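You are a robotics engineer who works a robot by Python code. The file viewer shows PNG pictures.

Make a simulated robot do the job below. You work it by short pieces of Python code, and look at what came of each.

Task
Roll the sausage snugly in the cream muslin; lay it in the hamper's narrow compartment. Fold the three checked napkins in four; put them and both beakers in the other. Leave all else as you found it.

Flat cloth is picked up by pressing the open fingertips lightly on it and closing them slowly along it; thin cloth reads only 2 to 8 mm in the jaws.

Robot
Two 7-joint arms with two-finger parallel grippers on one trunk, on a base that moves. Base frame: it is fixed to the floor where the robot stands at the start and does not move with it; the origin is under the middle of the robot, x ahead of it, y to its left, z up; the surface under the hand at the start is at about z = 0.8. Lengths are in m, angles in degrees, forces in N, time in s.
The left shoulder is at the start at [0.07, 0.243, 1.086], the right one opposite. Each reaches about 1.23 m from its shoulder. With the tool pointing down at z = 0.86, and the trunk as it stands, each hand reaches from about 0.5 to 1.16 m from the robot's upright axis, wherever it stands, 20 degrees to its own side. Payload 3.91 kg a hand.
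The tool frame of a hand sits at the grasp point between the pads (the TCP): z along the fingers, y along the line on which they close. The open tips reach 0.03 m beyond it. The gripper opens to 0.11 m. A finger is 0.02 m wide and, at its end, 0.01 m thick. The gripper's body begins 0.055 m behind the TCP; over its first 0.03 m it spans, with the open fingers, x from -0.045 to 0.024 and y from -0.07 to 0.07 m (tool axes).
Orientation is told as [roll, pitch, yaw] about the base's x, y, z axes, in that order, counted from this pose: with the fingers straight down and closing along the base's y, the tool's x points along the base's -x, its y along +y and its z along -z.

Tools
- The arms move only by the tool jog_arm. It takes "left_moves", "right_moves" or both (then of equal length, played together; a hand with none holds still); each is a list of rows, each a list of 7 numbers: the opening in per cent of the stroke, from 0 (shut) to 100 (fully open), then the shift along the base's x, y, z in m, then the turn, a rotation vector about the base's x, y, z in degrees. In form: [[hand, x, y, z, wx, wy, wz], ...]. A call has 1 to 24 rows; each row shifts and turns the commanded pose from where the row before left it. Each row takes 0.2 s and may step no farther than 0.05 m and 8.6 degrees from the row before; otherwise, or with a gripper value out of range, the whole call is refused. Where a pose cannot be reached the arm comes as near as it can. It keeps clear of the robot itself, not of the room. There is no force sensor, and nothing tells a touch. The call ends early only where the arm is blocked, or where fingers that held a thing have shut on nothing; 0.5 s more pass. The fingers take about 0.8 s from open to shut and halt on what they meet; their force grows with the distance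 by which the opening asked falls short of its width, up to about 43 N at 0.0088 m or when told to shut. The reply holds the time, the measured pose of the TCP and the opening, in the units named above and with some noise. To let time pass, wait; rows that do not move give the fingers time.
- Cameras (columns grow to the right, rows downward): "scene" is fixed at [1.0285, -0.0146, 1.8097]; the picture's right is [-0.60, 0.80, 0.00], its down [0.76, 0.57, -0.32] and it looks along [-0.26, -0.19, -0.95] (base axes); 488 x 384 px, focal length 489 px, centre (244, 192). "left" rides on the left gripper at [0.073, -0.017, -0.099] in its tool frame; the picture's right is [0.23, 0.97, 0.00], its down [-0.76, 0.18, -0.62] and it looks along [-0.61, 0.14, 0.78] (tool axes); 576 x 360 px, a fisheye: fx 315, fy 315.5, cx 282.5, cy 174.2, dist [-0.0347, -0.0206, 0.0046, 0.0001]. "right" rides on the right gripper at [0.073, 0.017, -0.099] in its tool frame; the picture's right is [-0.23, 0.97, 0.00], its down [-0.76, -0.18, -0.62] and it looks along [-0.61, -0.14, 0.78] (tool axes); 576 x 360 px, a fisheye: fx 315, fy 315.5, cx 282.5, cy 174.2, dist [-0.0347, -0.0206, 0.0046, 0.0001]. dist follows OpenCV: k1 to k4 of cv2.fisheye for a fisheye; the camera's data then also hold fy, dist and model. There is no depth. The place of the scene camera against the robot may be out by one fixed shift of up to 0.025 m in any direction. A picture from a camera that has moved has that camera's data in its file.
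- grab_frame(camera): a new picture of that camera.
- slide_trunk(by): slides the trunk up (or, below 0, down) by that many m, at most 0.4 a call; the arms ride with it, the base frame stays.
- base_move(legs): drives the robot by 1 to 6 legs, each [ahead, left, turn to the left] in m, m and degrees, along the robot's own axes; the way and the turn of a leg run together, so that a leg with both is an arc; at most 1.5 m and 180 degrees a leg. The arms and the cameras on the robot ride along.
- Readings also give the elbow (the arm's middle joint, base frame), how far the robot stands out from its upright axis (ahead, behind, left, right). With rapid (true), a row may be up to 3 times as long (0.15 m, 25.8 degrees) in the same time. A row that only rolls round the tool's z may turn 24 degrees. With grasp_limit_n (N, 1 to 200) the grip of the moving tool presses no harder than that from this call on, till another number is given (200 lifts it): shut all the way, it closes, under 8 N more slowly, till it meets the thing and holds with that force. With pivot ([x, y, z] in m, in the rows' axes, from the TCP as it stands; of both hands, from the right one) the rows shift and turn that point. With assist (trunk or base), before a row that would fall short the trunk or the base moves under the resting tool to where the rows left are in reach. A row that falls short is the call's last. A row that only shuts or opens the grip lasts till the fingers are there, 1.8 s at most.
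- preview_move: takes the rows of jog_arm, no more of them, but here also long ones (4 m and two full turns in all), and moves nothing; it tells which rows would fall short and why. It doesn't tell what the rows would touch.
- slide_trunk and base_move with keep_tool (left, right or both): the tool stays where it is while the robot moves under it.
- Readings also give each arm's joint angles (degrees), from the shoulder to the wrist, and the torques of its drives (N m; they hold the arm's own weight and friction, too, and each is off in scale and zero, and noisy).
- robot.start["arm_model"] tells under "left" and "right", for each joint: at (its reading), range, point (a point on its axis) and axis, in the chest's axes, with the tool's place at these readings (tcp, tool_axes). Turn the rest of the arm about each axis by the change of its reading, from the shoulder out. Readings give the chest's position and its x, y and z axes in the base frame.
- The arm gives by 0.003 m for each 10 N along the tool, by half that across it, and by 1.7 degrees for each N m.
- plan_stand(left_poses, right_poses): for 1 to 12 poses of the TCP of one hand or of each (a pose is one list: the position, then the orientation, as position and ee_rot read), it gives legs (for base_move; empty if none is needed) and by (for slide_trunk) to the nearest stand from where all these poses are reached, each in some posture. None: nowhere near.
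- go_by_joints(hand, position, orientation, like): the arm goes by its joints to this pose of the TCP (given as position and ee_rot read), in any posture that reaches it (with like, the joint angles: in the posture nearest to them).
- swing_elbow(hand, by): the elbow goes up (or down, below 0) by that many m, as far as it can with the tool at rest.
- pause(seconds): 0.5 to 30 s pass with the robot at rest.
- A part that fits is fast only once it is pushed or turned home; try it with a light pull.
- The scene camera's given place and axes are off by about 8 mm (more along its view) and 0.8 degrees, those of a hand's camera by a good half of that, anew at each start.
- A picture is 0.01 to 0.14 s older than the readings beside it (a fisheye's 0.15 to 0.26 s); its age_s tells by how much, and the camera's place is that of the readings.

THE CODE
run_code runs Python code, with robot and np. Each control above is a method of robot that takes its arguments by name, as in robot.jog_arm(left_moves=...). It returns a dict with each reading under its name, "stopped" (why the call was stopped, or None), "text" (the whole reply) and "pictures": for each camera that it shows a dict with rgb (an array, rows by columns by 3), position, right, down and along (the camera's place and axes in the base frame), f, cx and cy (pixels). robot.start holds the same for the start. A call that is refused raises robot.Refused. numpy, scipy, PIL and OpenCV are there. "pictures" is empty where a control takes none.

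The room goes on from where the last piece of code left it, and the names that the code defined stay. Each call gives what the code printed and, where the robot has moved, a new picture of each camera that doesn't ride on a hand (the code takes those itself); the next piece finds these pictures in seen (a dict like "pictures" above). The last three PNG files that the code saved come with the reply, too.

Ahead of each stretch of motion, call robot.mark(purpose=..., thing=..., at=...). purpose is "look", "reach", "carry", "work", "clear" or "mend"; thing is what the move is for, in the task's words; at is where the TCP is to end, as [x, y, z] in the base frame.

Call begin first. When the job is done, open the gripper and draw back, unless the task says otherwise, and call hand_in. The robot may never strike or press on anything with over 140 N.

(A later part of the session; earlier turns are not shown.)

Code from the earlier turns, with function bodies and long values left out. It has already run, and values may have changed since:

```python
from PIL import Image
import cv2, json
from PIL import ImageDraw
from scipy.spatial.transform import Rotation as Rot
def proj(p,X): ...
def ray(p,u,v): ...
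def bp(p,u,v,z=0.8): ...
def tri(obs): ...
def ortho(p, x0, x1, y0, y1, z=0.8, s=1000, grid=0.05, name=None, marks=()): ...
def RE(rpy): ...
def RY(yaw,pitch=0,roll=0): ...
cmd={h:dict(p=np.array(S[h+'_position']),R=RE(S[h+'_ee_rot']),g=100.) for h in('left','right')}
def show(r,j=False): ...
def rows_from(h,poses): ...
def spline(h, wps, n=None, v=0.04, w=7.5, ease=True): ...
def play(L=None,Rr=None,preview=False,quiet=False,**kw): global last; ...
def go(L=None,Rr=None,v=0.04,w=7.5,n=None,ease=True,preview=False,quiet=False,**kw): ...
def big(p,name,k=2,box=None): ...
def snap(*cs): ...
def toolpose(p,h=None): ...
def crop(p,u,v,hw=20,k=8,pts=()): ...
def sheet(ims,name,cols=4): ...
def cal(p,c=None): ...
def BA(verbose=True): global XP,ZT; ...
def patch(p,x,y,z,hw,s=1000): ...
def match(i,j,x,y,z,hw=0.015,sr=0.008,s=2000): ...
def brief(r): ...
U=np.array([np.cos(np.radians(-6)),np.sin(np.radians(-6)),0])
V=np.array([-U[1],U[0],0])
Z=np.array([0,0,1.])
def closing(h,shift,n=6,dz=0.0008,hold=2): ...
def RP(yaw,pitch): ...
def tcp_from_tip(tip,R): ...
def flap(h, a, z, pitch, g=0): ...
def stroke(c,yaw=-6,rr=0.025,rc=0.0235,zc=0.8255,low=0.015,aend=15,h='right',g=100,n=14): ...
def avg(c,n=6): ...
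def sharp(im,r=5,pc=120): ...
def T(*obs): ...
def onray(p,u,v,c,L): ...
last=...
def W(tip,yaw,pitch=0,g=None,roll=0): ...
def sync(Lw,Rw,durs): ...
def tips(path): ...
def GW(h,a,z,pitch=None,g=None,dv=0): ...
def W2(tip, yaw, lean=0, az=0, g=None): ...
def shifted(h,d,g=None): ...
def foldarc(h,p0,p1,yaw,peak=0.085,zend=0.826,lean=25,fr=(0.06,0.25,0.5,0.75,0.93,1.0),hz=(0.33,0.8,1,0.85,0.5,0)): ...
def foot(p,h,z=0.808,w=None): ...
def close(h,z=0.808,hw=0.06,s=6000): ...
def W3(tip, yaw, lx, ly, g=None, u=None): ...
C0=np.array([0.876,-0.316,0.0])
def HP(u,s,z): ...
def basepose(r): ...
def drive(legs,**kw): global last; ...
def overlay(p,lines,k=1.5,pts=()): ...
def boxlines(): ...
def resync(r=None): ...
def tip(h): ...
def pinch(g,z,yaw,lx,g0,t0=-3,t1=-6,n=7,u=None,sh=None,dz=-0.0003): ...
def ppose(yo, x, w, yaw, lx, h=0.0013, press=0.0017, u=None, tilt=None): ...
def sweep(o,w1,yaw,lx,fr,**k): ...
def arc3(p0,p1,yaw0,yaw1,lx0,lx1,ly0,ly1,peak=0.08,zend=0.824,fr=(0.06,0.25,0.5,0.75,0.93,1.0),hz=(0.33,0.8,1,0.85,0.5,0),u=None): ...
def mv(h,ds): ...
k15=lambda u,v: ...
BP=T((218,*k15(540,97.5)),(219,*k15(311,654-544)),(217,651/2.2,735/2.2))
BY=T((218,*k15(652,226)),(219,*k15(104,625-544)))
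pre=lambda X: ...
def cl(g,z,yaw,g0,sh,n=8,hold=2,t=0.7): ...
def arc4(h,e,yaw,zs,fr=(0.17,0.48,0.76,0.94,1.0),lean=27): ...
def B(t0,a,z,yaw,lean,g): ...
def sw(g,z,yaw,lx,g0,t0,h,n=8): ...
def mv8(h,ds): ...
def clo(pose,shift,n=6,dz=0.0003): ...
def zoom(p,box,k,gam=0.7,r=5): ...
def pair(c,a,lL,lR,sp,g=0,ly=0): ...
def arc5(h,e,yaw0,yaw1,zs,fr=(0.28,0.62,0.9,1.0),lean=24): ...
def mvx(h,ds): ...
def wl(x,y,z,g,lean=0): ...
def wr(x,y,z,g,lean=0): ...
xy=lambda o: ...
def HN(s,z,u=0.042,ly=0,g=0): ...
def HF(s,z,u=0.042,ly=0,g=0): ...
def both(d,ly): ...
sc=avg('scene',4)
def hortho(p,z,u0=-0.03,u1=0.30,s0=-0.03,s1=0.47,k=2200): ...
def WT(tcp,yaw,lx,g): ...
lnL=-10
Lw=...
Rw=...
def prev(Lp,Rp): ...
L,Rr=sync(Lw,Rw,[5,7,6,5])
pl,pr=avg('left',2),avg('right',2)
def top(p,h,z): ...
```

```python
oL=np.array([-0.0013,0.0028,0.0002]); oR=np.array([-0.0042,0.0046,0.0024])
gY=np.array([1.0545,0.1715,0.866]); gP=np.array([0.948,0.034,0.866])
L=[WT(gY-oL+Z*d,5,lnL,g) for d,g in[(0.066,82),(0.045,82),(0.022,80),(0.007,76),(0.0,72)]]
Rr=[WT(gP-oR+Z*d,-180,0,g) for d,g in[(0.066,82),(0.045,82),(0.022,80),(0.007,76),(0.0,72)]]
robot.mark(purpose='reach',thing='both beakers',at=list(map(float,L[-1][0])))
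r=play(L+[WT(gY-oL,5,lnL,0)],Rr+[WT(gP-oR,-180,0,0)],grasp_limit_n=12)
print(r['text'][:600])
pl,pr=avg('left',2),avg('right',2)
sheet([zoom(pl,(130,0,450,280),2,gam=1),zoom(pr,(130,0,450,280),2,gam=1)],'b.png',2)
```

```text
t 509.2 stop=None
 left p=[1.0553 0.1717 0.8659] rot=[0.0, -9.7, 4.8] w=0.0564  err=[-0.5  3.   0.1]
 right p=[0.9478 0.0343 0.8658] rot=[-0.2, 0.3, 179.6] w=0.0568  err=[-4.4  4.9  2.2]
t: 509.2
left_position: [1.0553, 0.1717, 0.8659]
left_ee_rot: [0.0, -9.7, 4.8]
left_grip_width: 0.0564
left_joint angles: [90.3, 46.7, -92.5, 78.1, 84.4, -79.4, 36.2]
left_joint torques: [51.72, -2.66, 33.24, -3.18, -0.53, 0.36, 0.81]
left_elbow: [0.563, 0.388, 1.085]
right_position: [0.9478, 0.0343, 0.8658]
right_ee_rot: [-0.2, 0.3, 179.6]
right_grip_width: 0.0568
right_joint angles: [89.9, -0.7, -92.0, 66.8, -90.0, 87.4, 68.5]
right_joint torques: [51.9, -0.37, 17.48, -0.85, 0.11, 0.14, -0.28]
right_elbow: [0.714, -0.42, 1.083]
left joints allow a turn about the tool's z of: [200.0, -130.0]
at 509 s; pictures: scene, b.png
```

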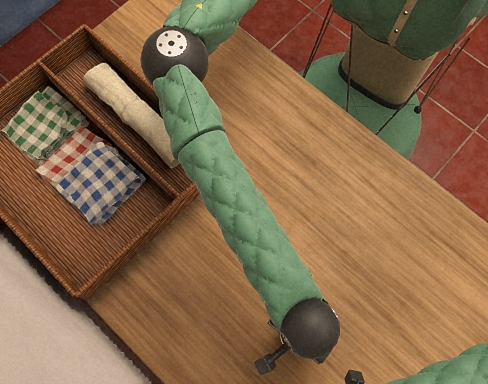

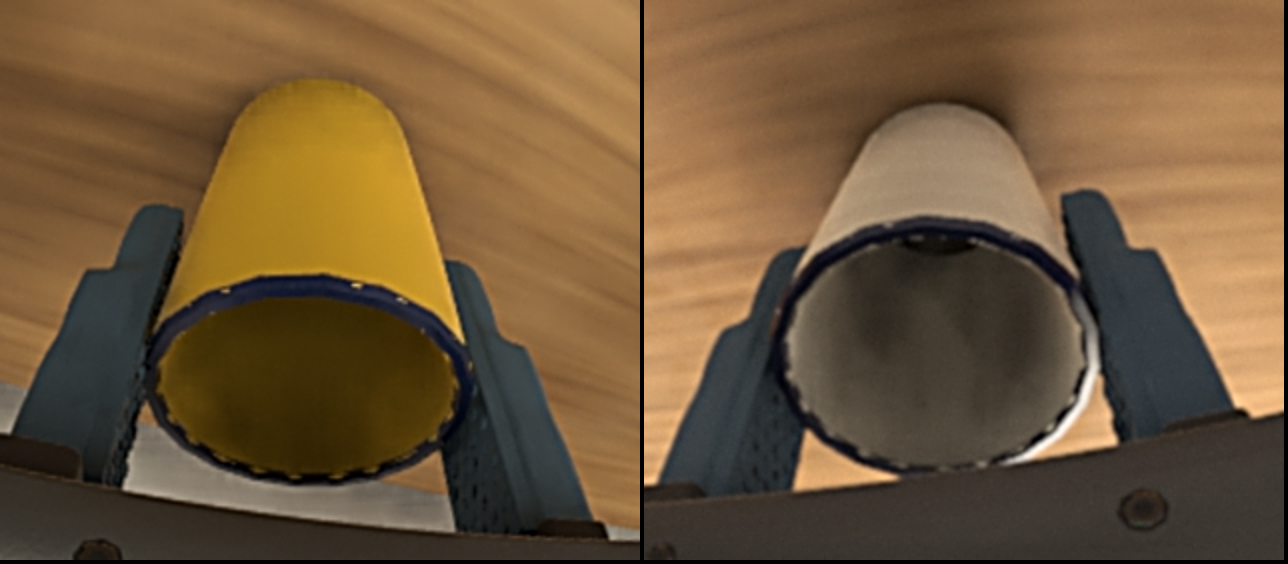

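```python
pY=lambda z:HP(0.211,0.072,z); pP=lambda z:HP(0.213,0.25,z)
Lw=[WT(gY-oL+np.array([0,0,0.04]),5,lnL,0),WT([1.055,0.13,0.975],4,lnL,0),WT([1.065,-0.10,0.995],-1,lnL,0),WT([1.077,-0.35,0.99],-5,lnL,0),WT(pY(0.965)-oL,-6,lnL,0),WT(pY(0.91)-oL,-6,lnL,0)]
Rw=[WT(gP-oR+np.array([0,-0.003,0.04]),-180,0,0),WT([0.96,-0.04,0.973],-181,0,0),WT([1.01,-0.285,0.993],-183,0,0),WT([1.06,-0.535,0.988],-185,0,0),WT(pP(0.965)-oR,-186,0,0),WT(pP(0.91)-oR,-186,0,0)]
L,Rr=sync(Lw,Rw,[3,5,8,8,4,4])
print(len(L),np.linalg.norm(np.array(rows_from('left',L))[:,1:4],axis=1).max(),np.linalg.norm(np.array(rows_from('right',Rr))[:,1:4],axis=1).max())
print(np.round(np.c_[[p for p,_,_ in L],[p for p,_,_ in Rr]],3))
r=play(L,Rr,preview=True)
```

```text
33 0.03525204640168664 0.036341957318423795
[[ 1.056  0.169  0.873  0.952  0.029  0.871]
 [ 1.056  0.169  0.886  0.952  0.028  0.884]
 [ 1.056  0.169  0.9    0.952  0.027  0.898]
 [ 1.056  0.168  0.914  0.952  0.024  0.912]
 [ 1.056  0.164  0.931  0.953  0.015  0.929]
 [ 1.055  0.156  0.948  0.955  0.002  0.946]
 [ 1.055  0.146  0.962  0.957 -0.015  0.96 ]
 [ 1.055  0.135  0.973  0.959 -0.033  0.971]
 [ 1.055  0.121  0.978  0.962 -0.052  0.976]
 [ 1.056  0.101  0.982  0.966 -0.077  0.98 ]
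 [ 1.057  0.075  0.985  0.972 -0.105  0.983]
 [ 1.058  0.045  0.988  0.979 -0.138  0.986]
 [ 1.06   0.012  0.991  0.986 -0.172  0.989]
 [ 1.061 -0.023  0.993  0.993 -0.207  0.991]
 [ 1.063 -0.057  0.994  1.001 -0.241  0.992]
 [ 1.065 -0.09   0.995  1.008 -0.275  0.993]
 [ 1.066 -0.121  0.995  1.014 -0.307  0.993]
 [ 1.068 -0.155  0.995  1.022 -0.341  0.993]
 [ 1.069 -0.189  0.994  1.029 -0.376  0.992]
 [ 1.071 -0.225  0.994  1.037 -0.412  0.992]
 [ 1.073 -0.259  0.993  1.044 -0.446  0.991]
 [ 1.074 -0.291  0.992  1.05  -0.478  0.99 ]
 [ 1.076 -0.32   0.991  1.056 -0.507  0.989]
 [ 1.077 -0.344  0.99   1.059 -0.53   0.988]
 [ 1.078 -0.366  0.988  1.062 -0.549  0.986]
 [ 1.079 -0.387  0.983  1.064 -0.568  0.981]
 [ 1.079 -0.403  0.975  1.065 -0.584  0.973]
 [ 1.08  -0.412  0.967  1.066 -0.591  0.965]
 [ 1.08  -0.412  0.957  1.066 -0.591  0.955]
 [ 1.08  -0.412  0.945  1.066 -0.591  0.942]
 [ 1.08  -0.412  0.93   1.066 -0.591  0.928]
 [ 1.08  -0.412  0.917  1.066 -0.591  0.915]
 [ 1.08  -0.412  0.91   1.066 -0.591  0.908]]
every row is in reach
at 509 s; pictures: scene
```

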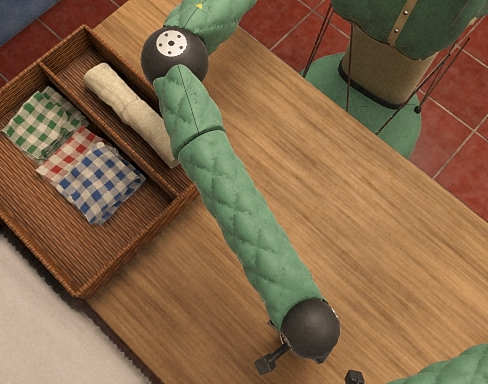

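```python
L,Rr=sync(Lw,Rw,[2,4,6,6,3,2])
mL=np.linalg.norm(np.array(rows_from('left',L))[:,1:4],axis=1).max(); mR=np.linalg.norm(np.array(rows_from('right',Rr))[:,1:4],axis=1).max(); print(len(L),mL,mR)
assert max(mL,mR)<0.05
robot.mark(purpose='carry',thing='both beakers',at=list(map(float,pY(0.872))))
r=play(L,Rr)
pl,pr=avg('left',2),avg('right',2)
sheet([zoom(pl,(60,0,520,300),2,gam=0.9),zoom(pr,(60,0,520,300),2,gam=0.9)],'b.png',1)
```

```text
24 0.04714556566605787 0.048699690654413486
STOPPED t: 514.7
left_position: [1.0787, -0.4111, 0.9151]
left_ee_rot: [0.0, -10.0, -6.1]
left_grip_width: 0.0564
left_joint angles: [92.4, -0.5, -90.7, 54.2, 84.5, -83.5, 48.4]
left_joint torques: [63.1, -2.52, 27.7, -3.02, -0.7, 0.34, 0.65]
left_elbow: [0.71, -0.021, 1.106]
right_position: [1.0593, -0.5881, 0.9153]
right_ee_rot: [0.0, 5.0, 173.0]
right_grip_width: 0.0568
right_joint angles: [92.5, 44.6, -90.2, 76.5, -92.4, 87.5, 39.5]
right_joint torques: [47.5, -0.33, 18.65, -0.14, -0.14, -0.11, -0.12]
right_elbow: [0.589, -0.819, 1.101]
left joints allow a turn about the tool's z of: [210.0, -120.0]
right joints allow a turn about the tool's z of: [130.0, -210.0]
trunk travel left (down, up): [-0.528, 0.412]
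robot x, y, heading: [0.1009, -0.2243, 0.6]
stands out: [1.04, 0.27, 0.31, 0.68]
chest position: [0.1147, -0.2321, 1.0826]
chest axes: [[0.9999, 0.011, -0.0117], [-0.0109, 0.9999, 0.004], [0.0118, -0.0038, 0.9999]]
stopped in row 24 (right hand): the arm was blocked; the commanded pose is now the measured one
t 514.7 stop=stopped in row 24 (right hand): the arm was blocked; the commanded pose is now the measured one
 left p=[ 1.0787 -0.4111  0.9151] rot=[0.0, -10.0, -6.1] w=0.0564  err=[-0.9  1.4  5.3]
 right p=[ 1.0593 -0.5881  0.9153] rot=[0.0, 5.0, 173.0] w=0.0568  err=[-6.6  3.4  7.7]
at 515 s; pictures: scene, b.png
```

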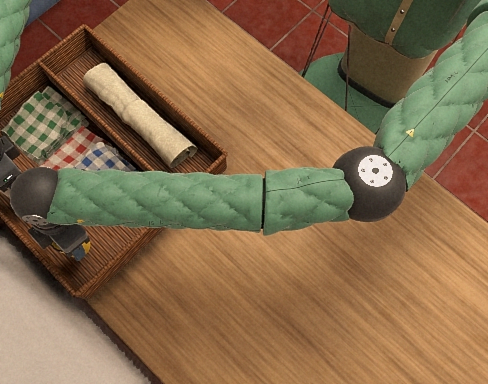

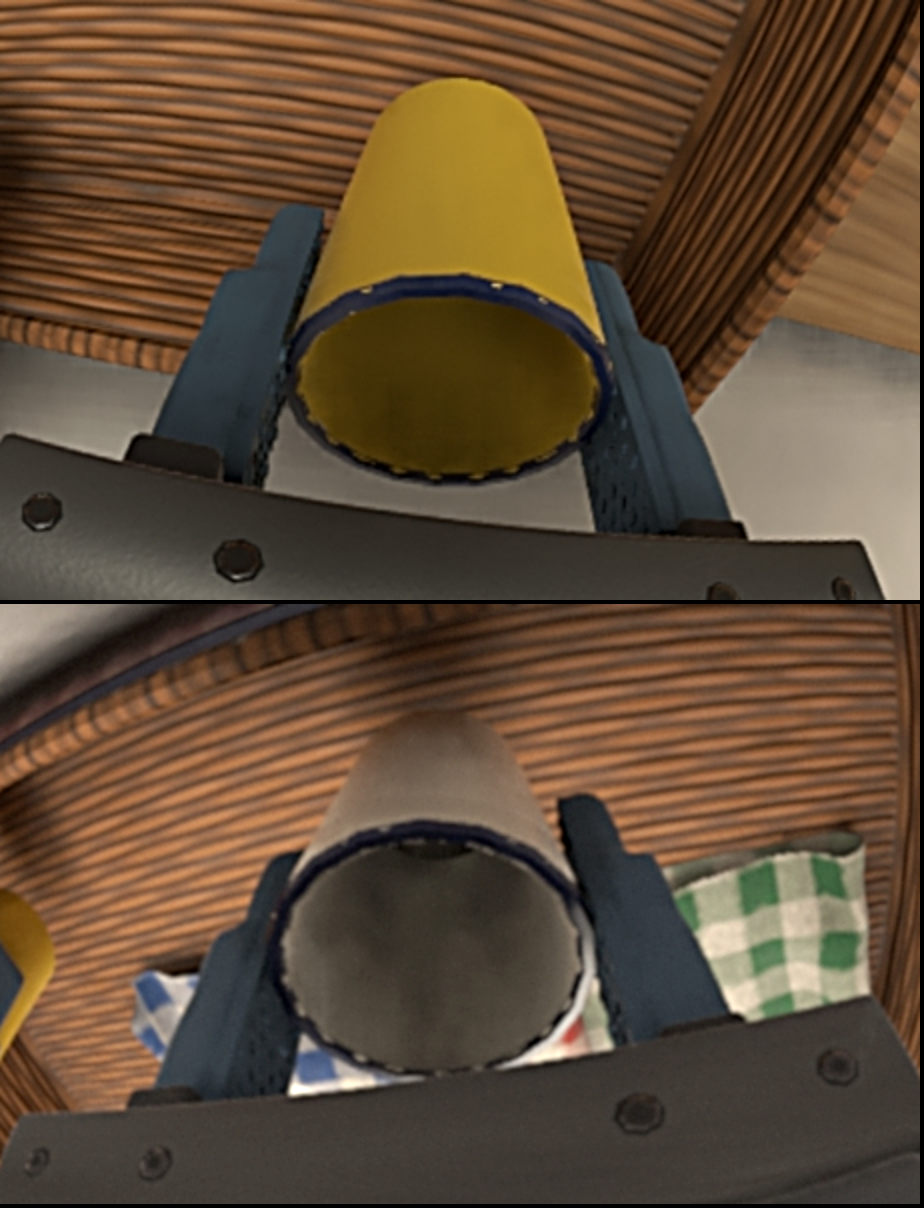

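```python
for h in('left','right'):
    cmd[h]=dict(p=np.array(last[h+'_position']),R=RE(last[h+'_ee_rot']),g=0.)
print(cmd['right']['R'].as_euler('xyz',degrees=True), WT([0,0,0],-186,-5,0)[1].as_euler('xyz',degrees=True))
def WR(tcp,yaw,lx,g):
    p,R,_=W3([0,0,0],yaw,lx,0,g,u=U); return (np.array(tcp,float),R,g)
oR=np.array([-0.0044,0.0049,0.0022]); oL=np.array([-0.001,0.0028,0.0002])
Rw=[WR(HP(0.196,0.249,0.918)-oR,-191,-4.5,0),WR(HP(0.194,0.245,0.918)-oR,-215,-1.5,0),WR(HP(0.203,0.24,0.912)-oR,-236,0,0)]
_,Rr=sync(None,Rw,[2,4,3])
print(np.round(rows_from('right',Rr),3))
r=play(None,Rr,preview=True)
if 'every row' in r['text']:
    robot.mark(purpose='mend',thing='pale beaker',at=list(map(float,Rr[-1][0])))
    r=play(None,Rr); brief(r)
    pl,pr=avg('left',2),avg('right',2)
    sheet([zoom(pl,(0,0,576,360),2,gam=0.9),zoom(pr,(0,0,576,360),2,gam=0.9)],'b.png',1)
```

```text
[  0.   5. 173.] [  0.   5. 174.]
[[ 0.    -0.004 -0.     0.     0.132  0.127 -1.127]
 [ 0.    -0.005 -0.     0.     0.241  0.231 -2.048]
 [ 0.    -0.001  0.     0.     0.337  0.527 -4.541]
 [ 0.    -0.001  0.001  0.     0.401  0.722 -6.164]
 [ 0.    -0.     0.001  0.     0.401  0.722 -6.164]
 [ 0.    -0.     0.001  0.     0.401  0.722 -6.164]
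 [ 0.     0.001  0.001 -0.001  0.223  0.556 -6.906]
 [ 0.     0.003  0.001 -0.002  0.147  0.496 -7.2  ]
 [ 0.     0.004  0.001 -0.002  0.118  0.397 -5.76 ]
 [ 0.     0.002  0.001 -0.001  0.059  0.198 -2.88 ]]
every row is in reach
t 517.7 stop=None
 left p=[ 1.0791 -0.4117  0.9137] rot=[0.0, -10.0, -6.1] w=0.0564  err=[ 0.4 -0.6 -1.4]
 right p=[ 1.0571 -0.5797  0.9098] rot=[-0.3, -0.7, 124.2] w=0.0568  err=[-0.1  1.1  0. ]
l z=0.9137 e=[ 0.4 -0.6 -1.4] tq=[63.99, -1.77, 28.37, -3.33] w=0.0564 | r z=0.9098 e=[-0.1  1.1  0. ] tq=[49.08, -1.0, 18.48, -0.75] w=0.0568
at 518 s; pictures: scene, b.png
```

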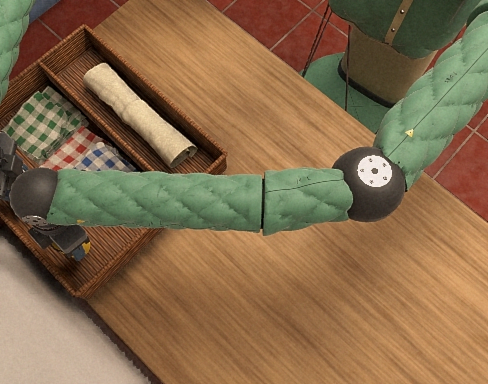

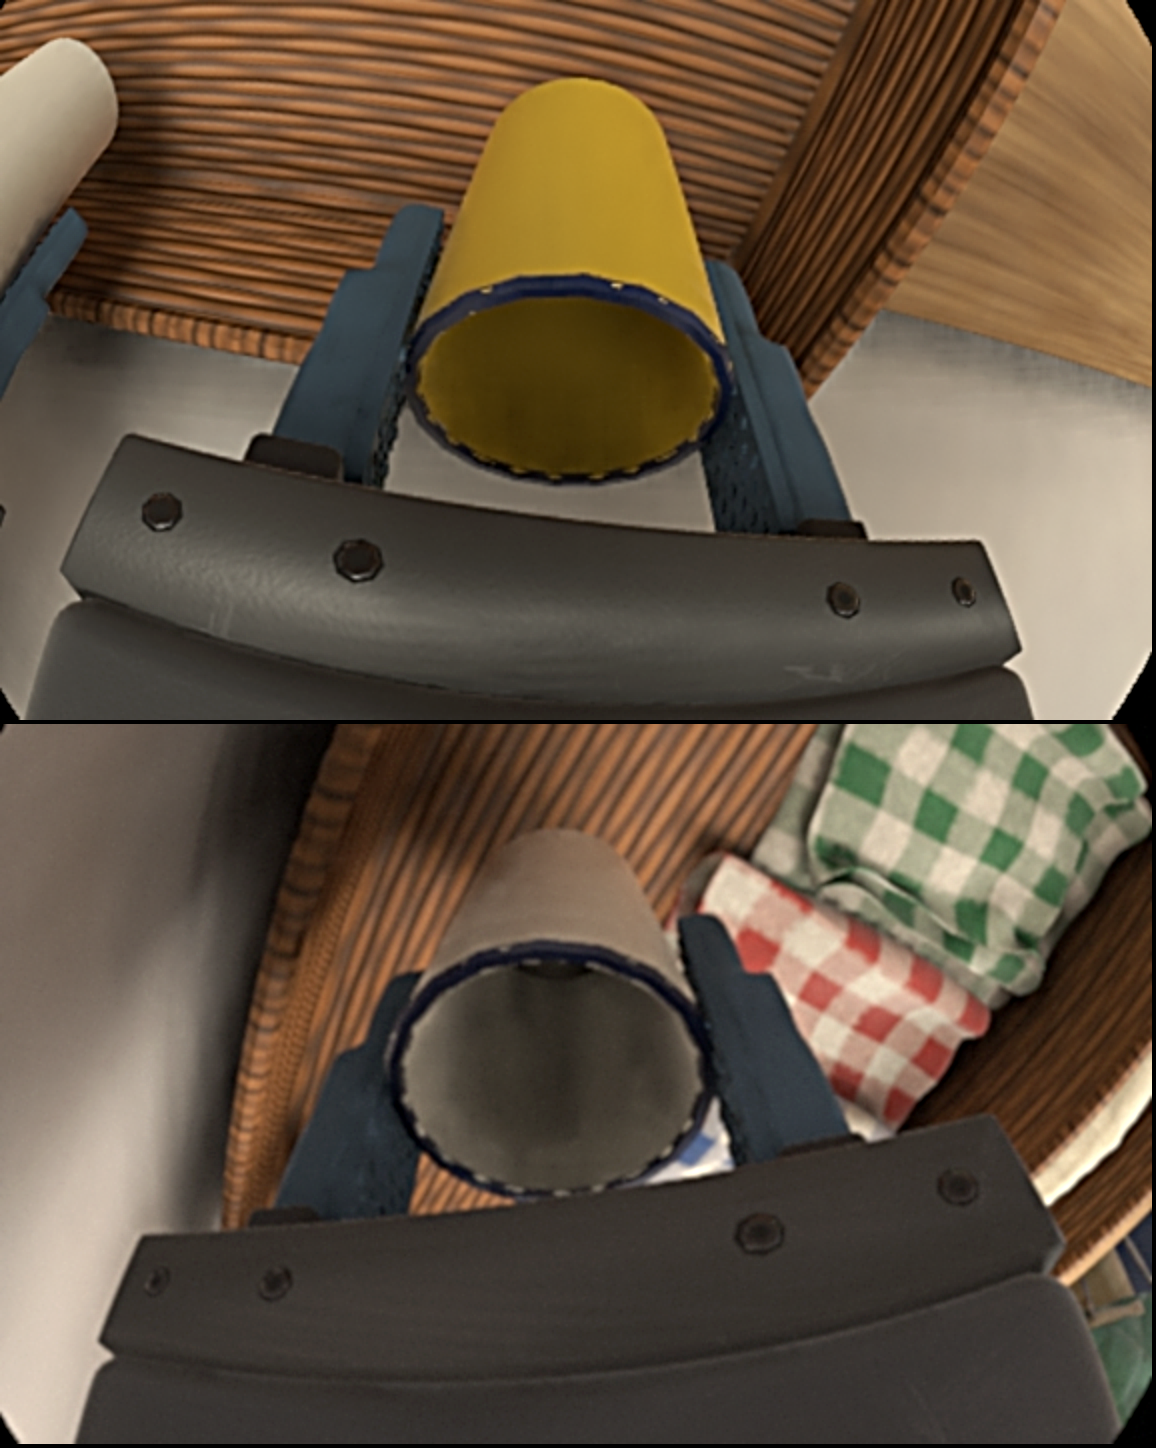

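```python
pl0=cmd['left']['p'].copy(); pr0=cmd['right']['p'].copy()
L=[(np.r_[pl0[:2],z+0.001],cmd['left']['R'],0) for z in[0.907,0.896,0.885,0.877,0.873,0.871]]
Rr=[(np.r_[pr0[:2],z],cmd['right']['R'],0) for z in[0.904,0.894,0.884,0.877,0.873,0.871]]
robot.mark(purpose='carry',thing='both beakers',at=list(map(float,L[-1][0])))
r=play(L,Rr); brief(r)
pl,pr=avg('left',2),avg('right',2)
sheet([zoom(pl,(0,0,576,300),2,gam=0.8),zoom(pr,(0,0,576,300),2,gam=0.8)],'b.png',1)
```

```text
t 519.3 stop=None
 left p=[ 1.0787 -0.4117  0.8719] rot=[0.0, -10.0, -6.1] w=0.0564  err=[ 0.  -0.6 -0.1]
 right p=[ 1.0563 -0.5792  0.872 ] rot=[-0.3, -0.7, 124.2] w=0.0568  err=[-0.9  1.6  1. ]
l z=0.8719 e=[ 0.  -0.6 -0.1] tq=[60.98, -4.82, 27.0, -2.21] w=0.0564 | r z=0.8720 e=[-0.9  1.6  1. ] tq=[47.6, -0.33, 18.54, -0.98] w=0.0568
at 519 s; pictures: scene, b.png
```

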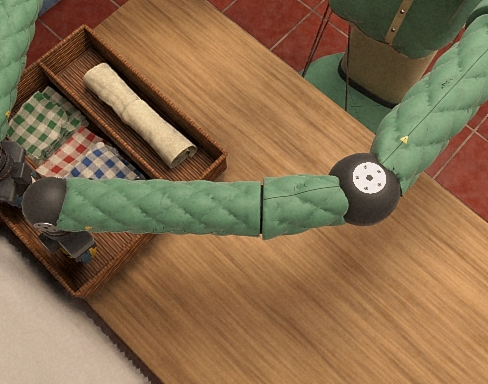

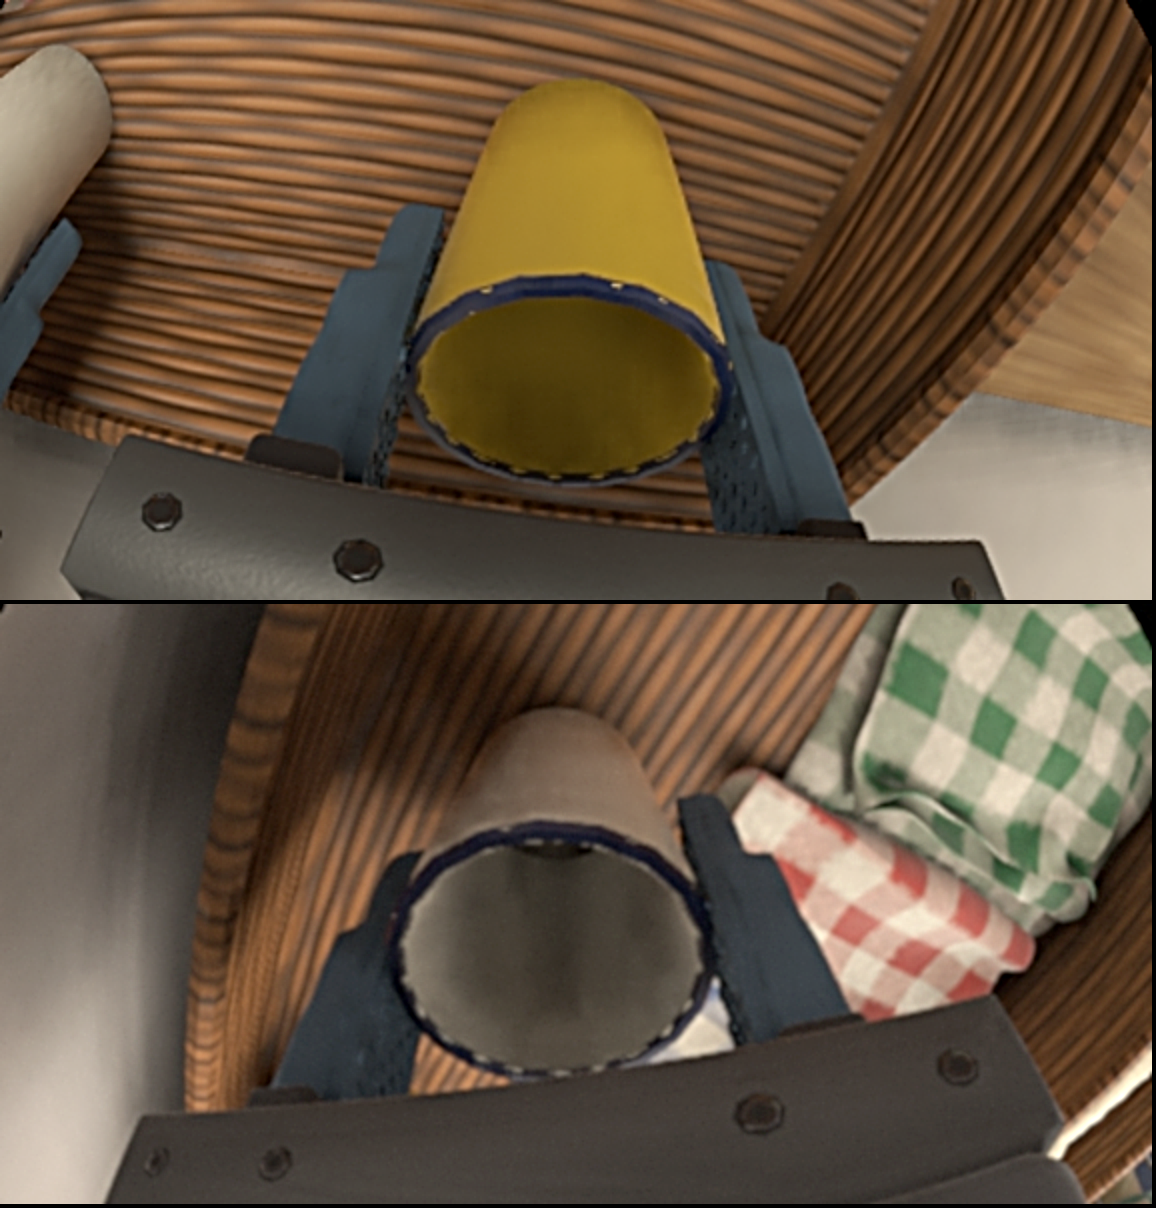

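```python
pL,RL=cmd['left']['p'].copy(),cmd['left']['R']; pR,RR=cmd['right']['p'].copy(),cmd['right']['R']
robot.mark(purpose='clear',thing='both beakers',at=[0.80,-0.12,1.03])
r=play([(pL+Z*0.0005,RL,66)],[(pR+Z*0.0005,RR,66)]); brief(r)
Lw=[(pL+Z*0.03,RL,67),(pL+Z*0.075-U*0.004,RL,72),(pL+Z*0.135-U*0.07+V*0.02,RL,90),(np.array([0.88,-0.27,1.04]),RL,100),(np.array([0.78,-0.10,1.04]),RL,100)]
Rw=[(pR+Z*0.03,RR,67),(pR+Z*0.075-U*0.004,RR,72),(pR+Z*0.135-U*0.07,RR,90),(np.array([0.86,-0.57,1.04]),RR,100),(np.array([0.72,-0.56,1.04]),RR,100)]
L,Rr=sync(Lw,Rw,[3,3,4,6,7])
print(len(L),np.linalg.norm(np.array(rows_from('left',L))[:,1:4],axis=1).max(),np.linalg.norm(np.array(rows_from('right',Rr))[:,1:4],axis=1).max())
r=play(L,Rr,preview=True)
if 'every row' in r['text']:
    r=play(L,Rr)
    pl,pr=avg('left',3),avg('right',3)
    sheet([zoom(pl,(0,0,576,360),2,gam=0.9),zoom(pr,(0,0,576,360),2,gam=0.9)],'b.png',1)
    sc=avg('scene',5); zoom(sc,(0,10,250,310),4).save('c.png')
```

```text
t 520.5 stop=None
 left p=[ 1.0785 -0.4094  0.871 ] rot=[0.0, -9.9, -6.1] w=0.0724  err=[-0.2  1.7 -1.5]
 right p=[ 1.0569 -0.5795  0.8719] rot=[-0.3, -0.8, 124.2] w=0.0728  err=[-0.3  1.3  0.4]
l z=0.8710 e=[-0.2  1.7 -1.5] tq=[63.56, -2.94, 28.37, -2.21] w=0.0724 | r z=0.8719 e=[-0.3  1.3  0.4] tq=[47.49, -0.35, 17.99, -0.69] w=0.0728
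24 0.03266922828680464 0.025976834591123606
every row is in reach
t 525.7 stop=None
 left p=[ 0.7786 -0.0995  1.0388] rot=[-0.1, -10.1, -6.1] w=0.1074  err=[-1.4  0.5 -1.2]
 right p=[ 0.7195 -0.5591  1.0403] rot=[-0.3, -0.7, 124.2] w=0.1078  err=[-0.5  0.9  0.3]
at 526 s; pictures: scene, b.png, c.png
```

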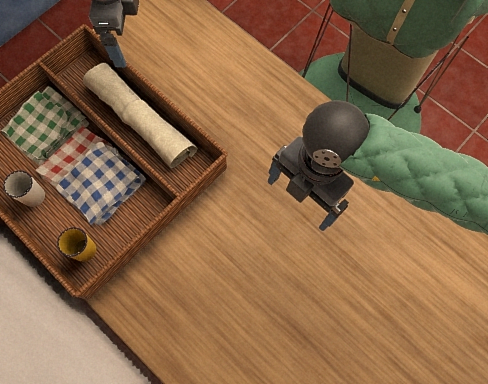

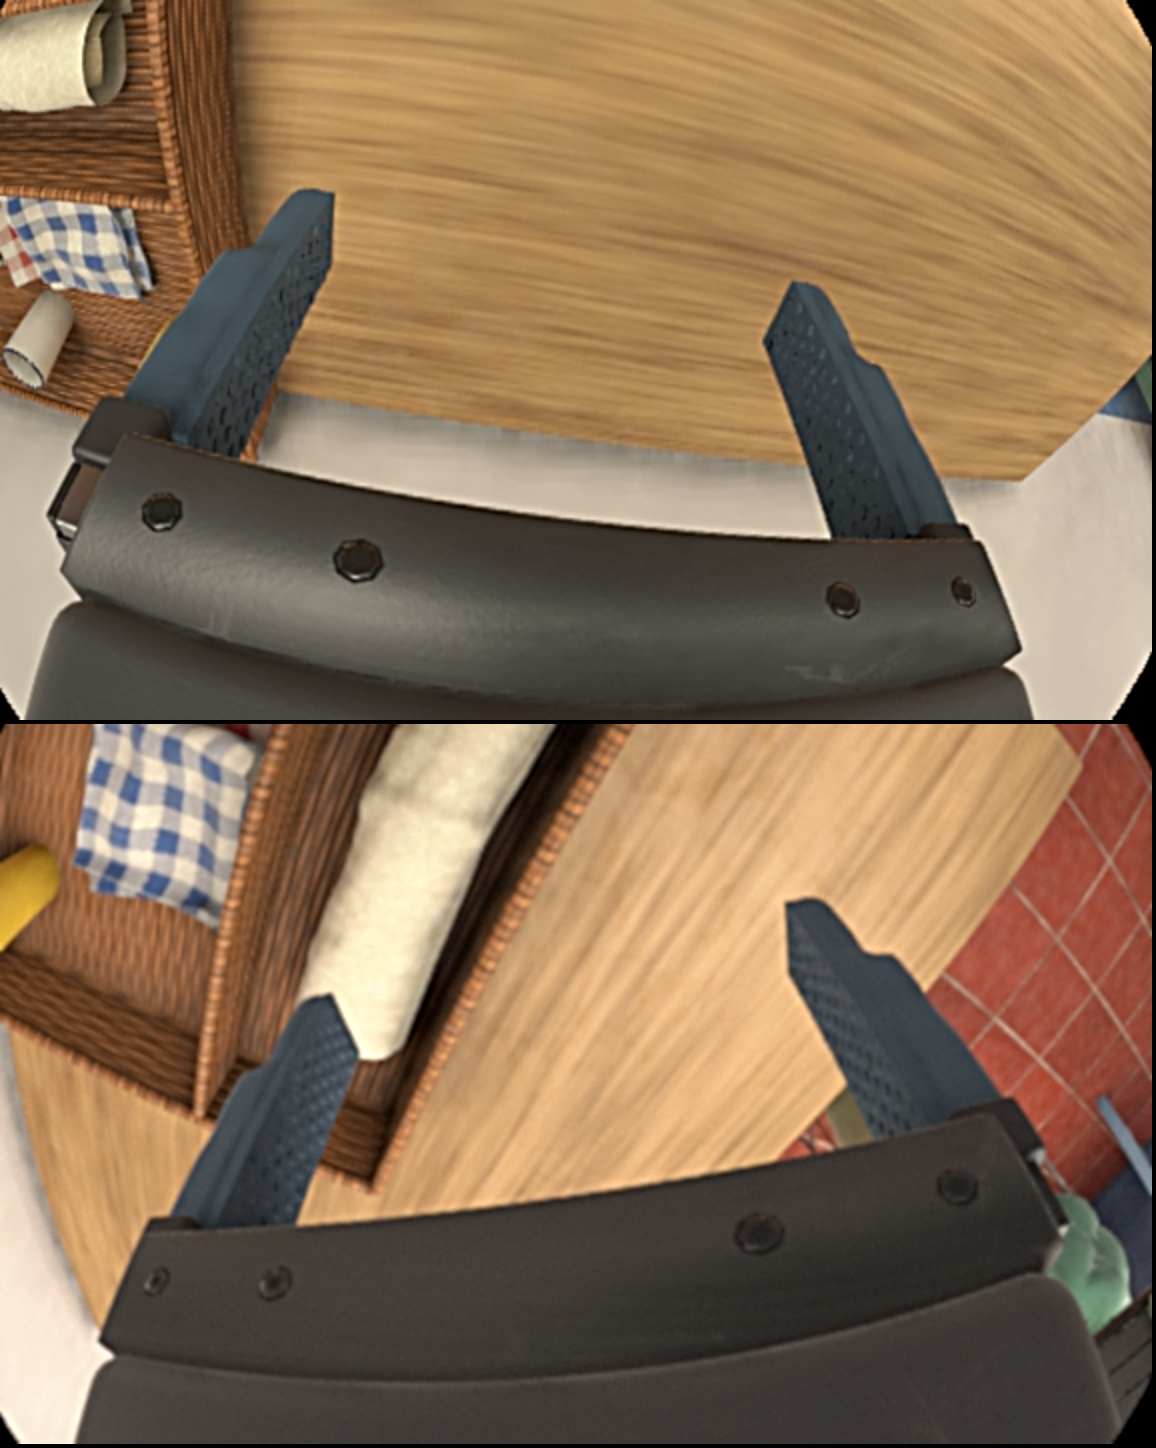

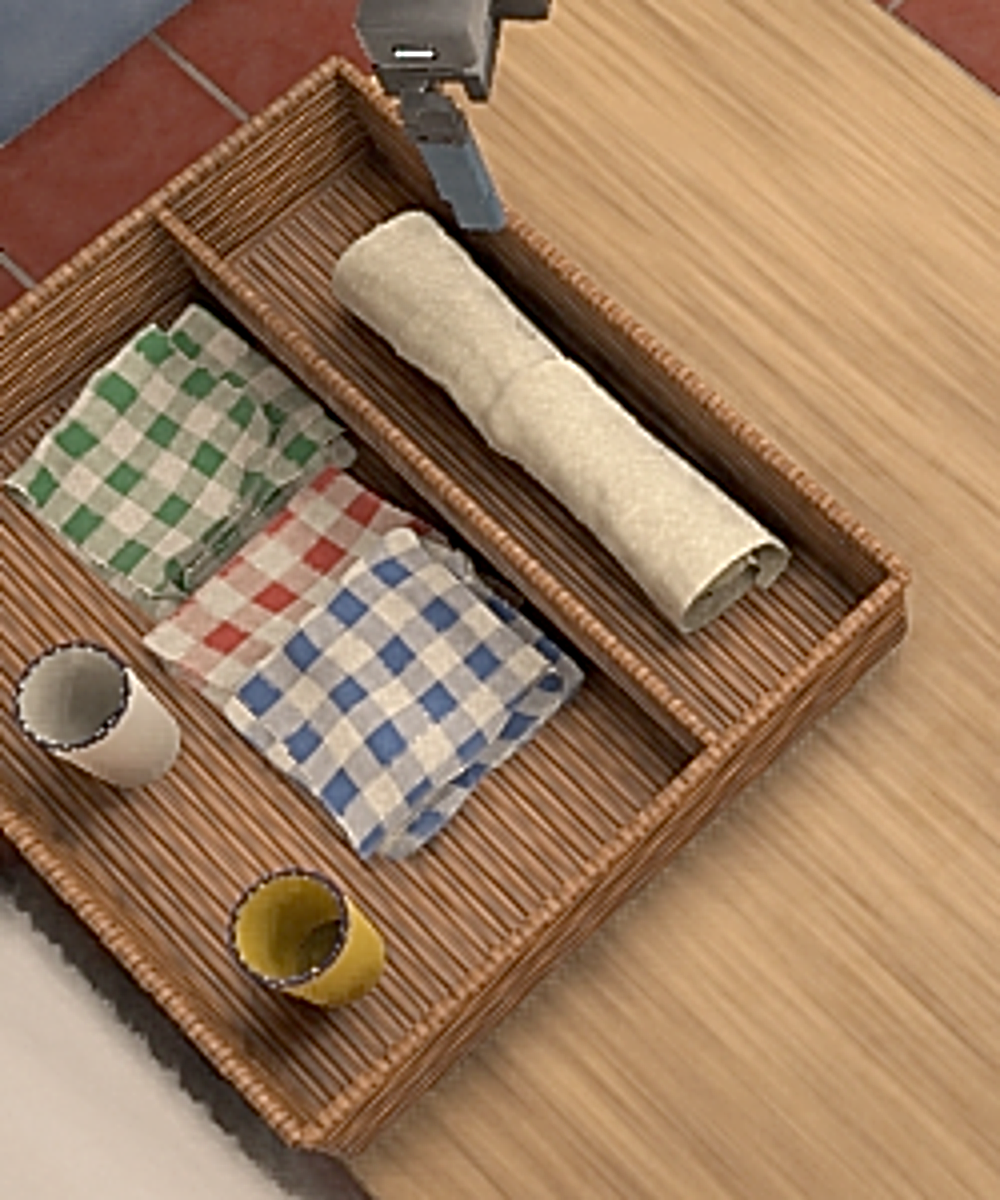

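```python
a0=robot.start['pictures']['scene']['rgb']; a1=avg('scene',3)['rgb']
sheet([Image.fromarray(a0).resize((732,576)),Image.fromarray(a1).resize((732,576))],'a.png',2)
```

```text
at 526 s; pictures: a.png
```

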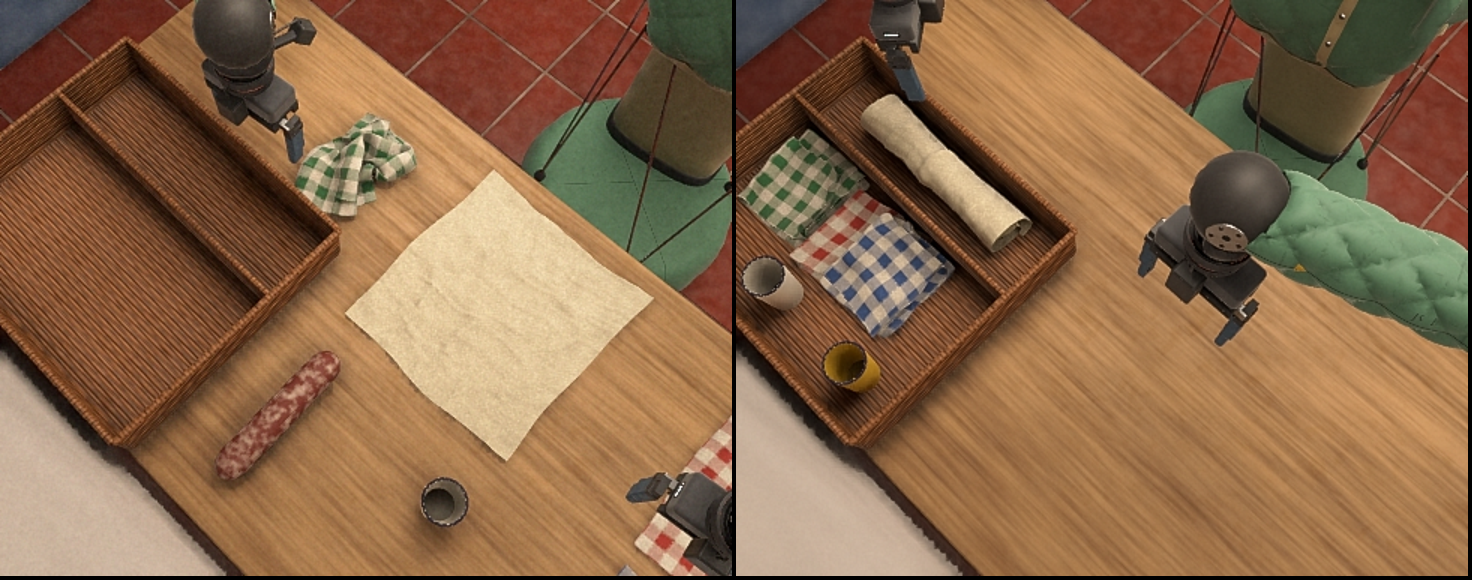

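Request:
hand_in()

```text
Handed in.
```

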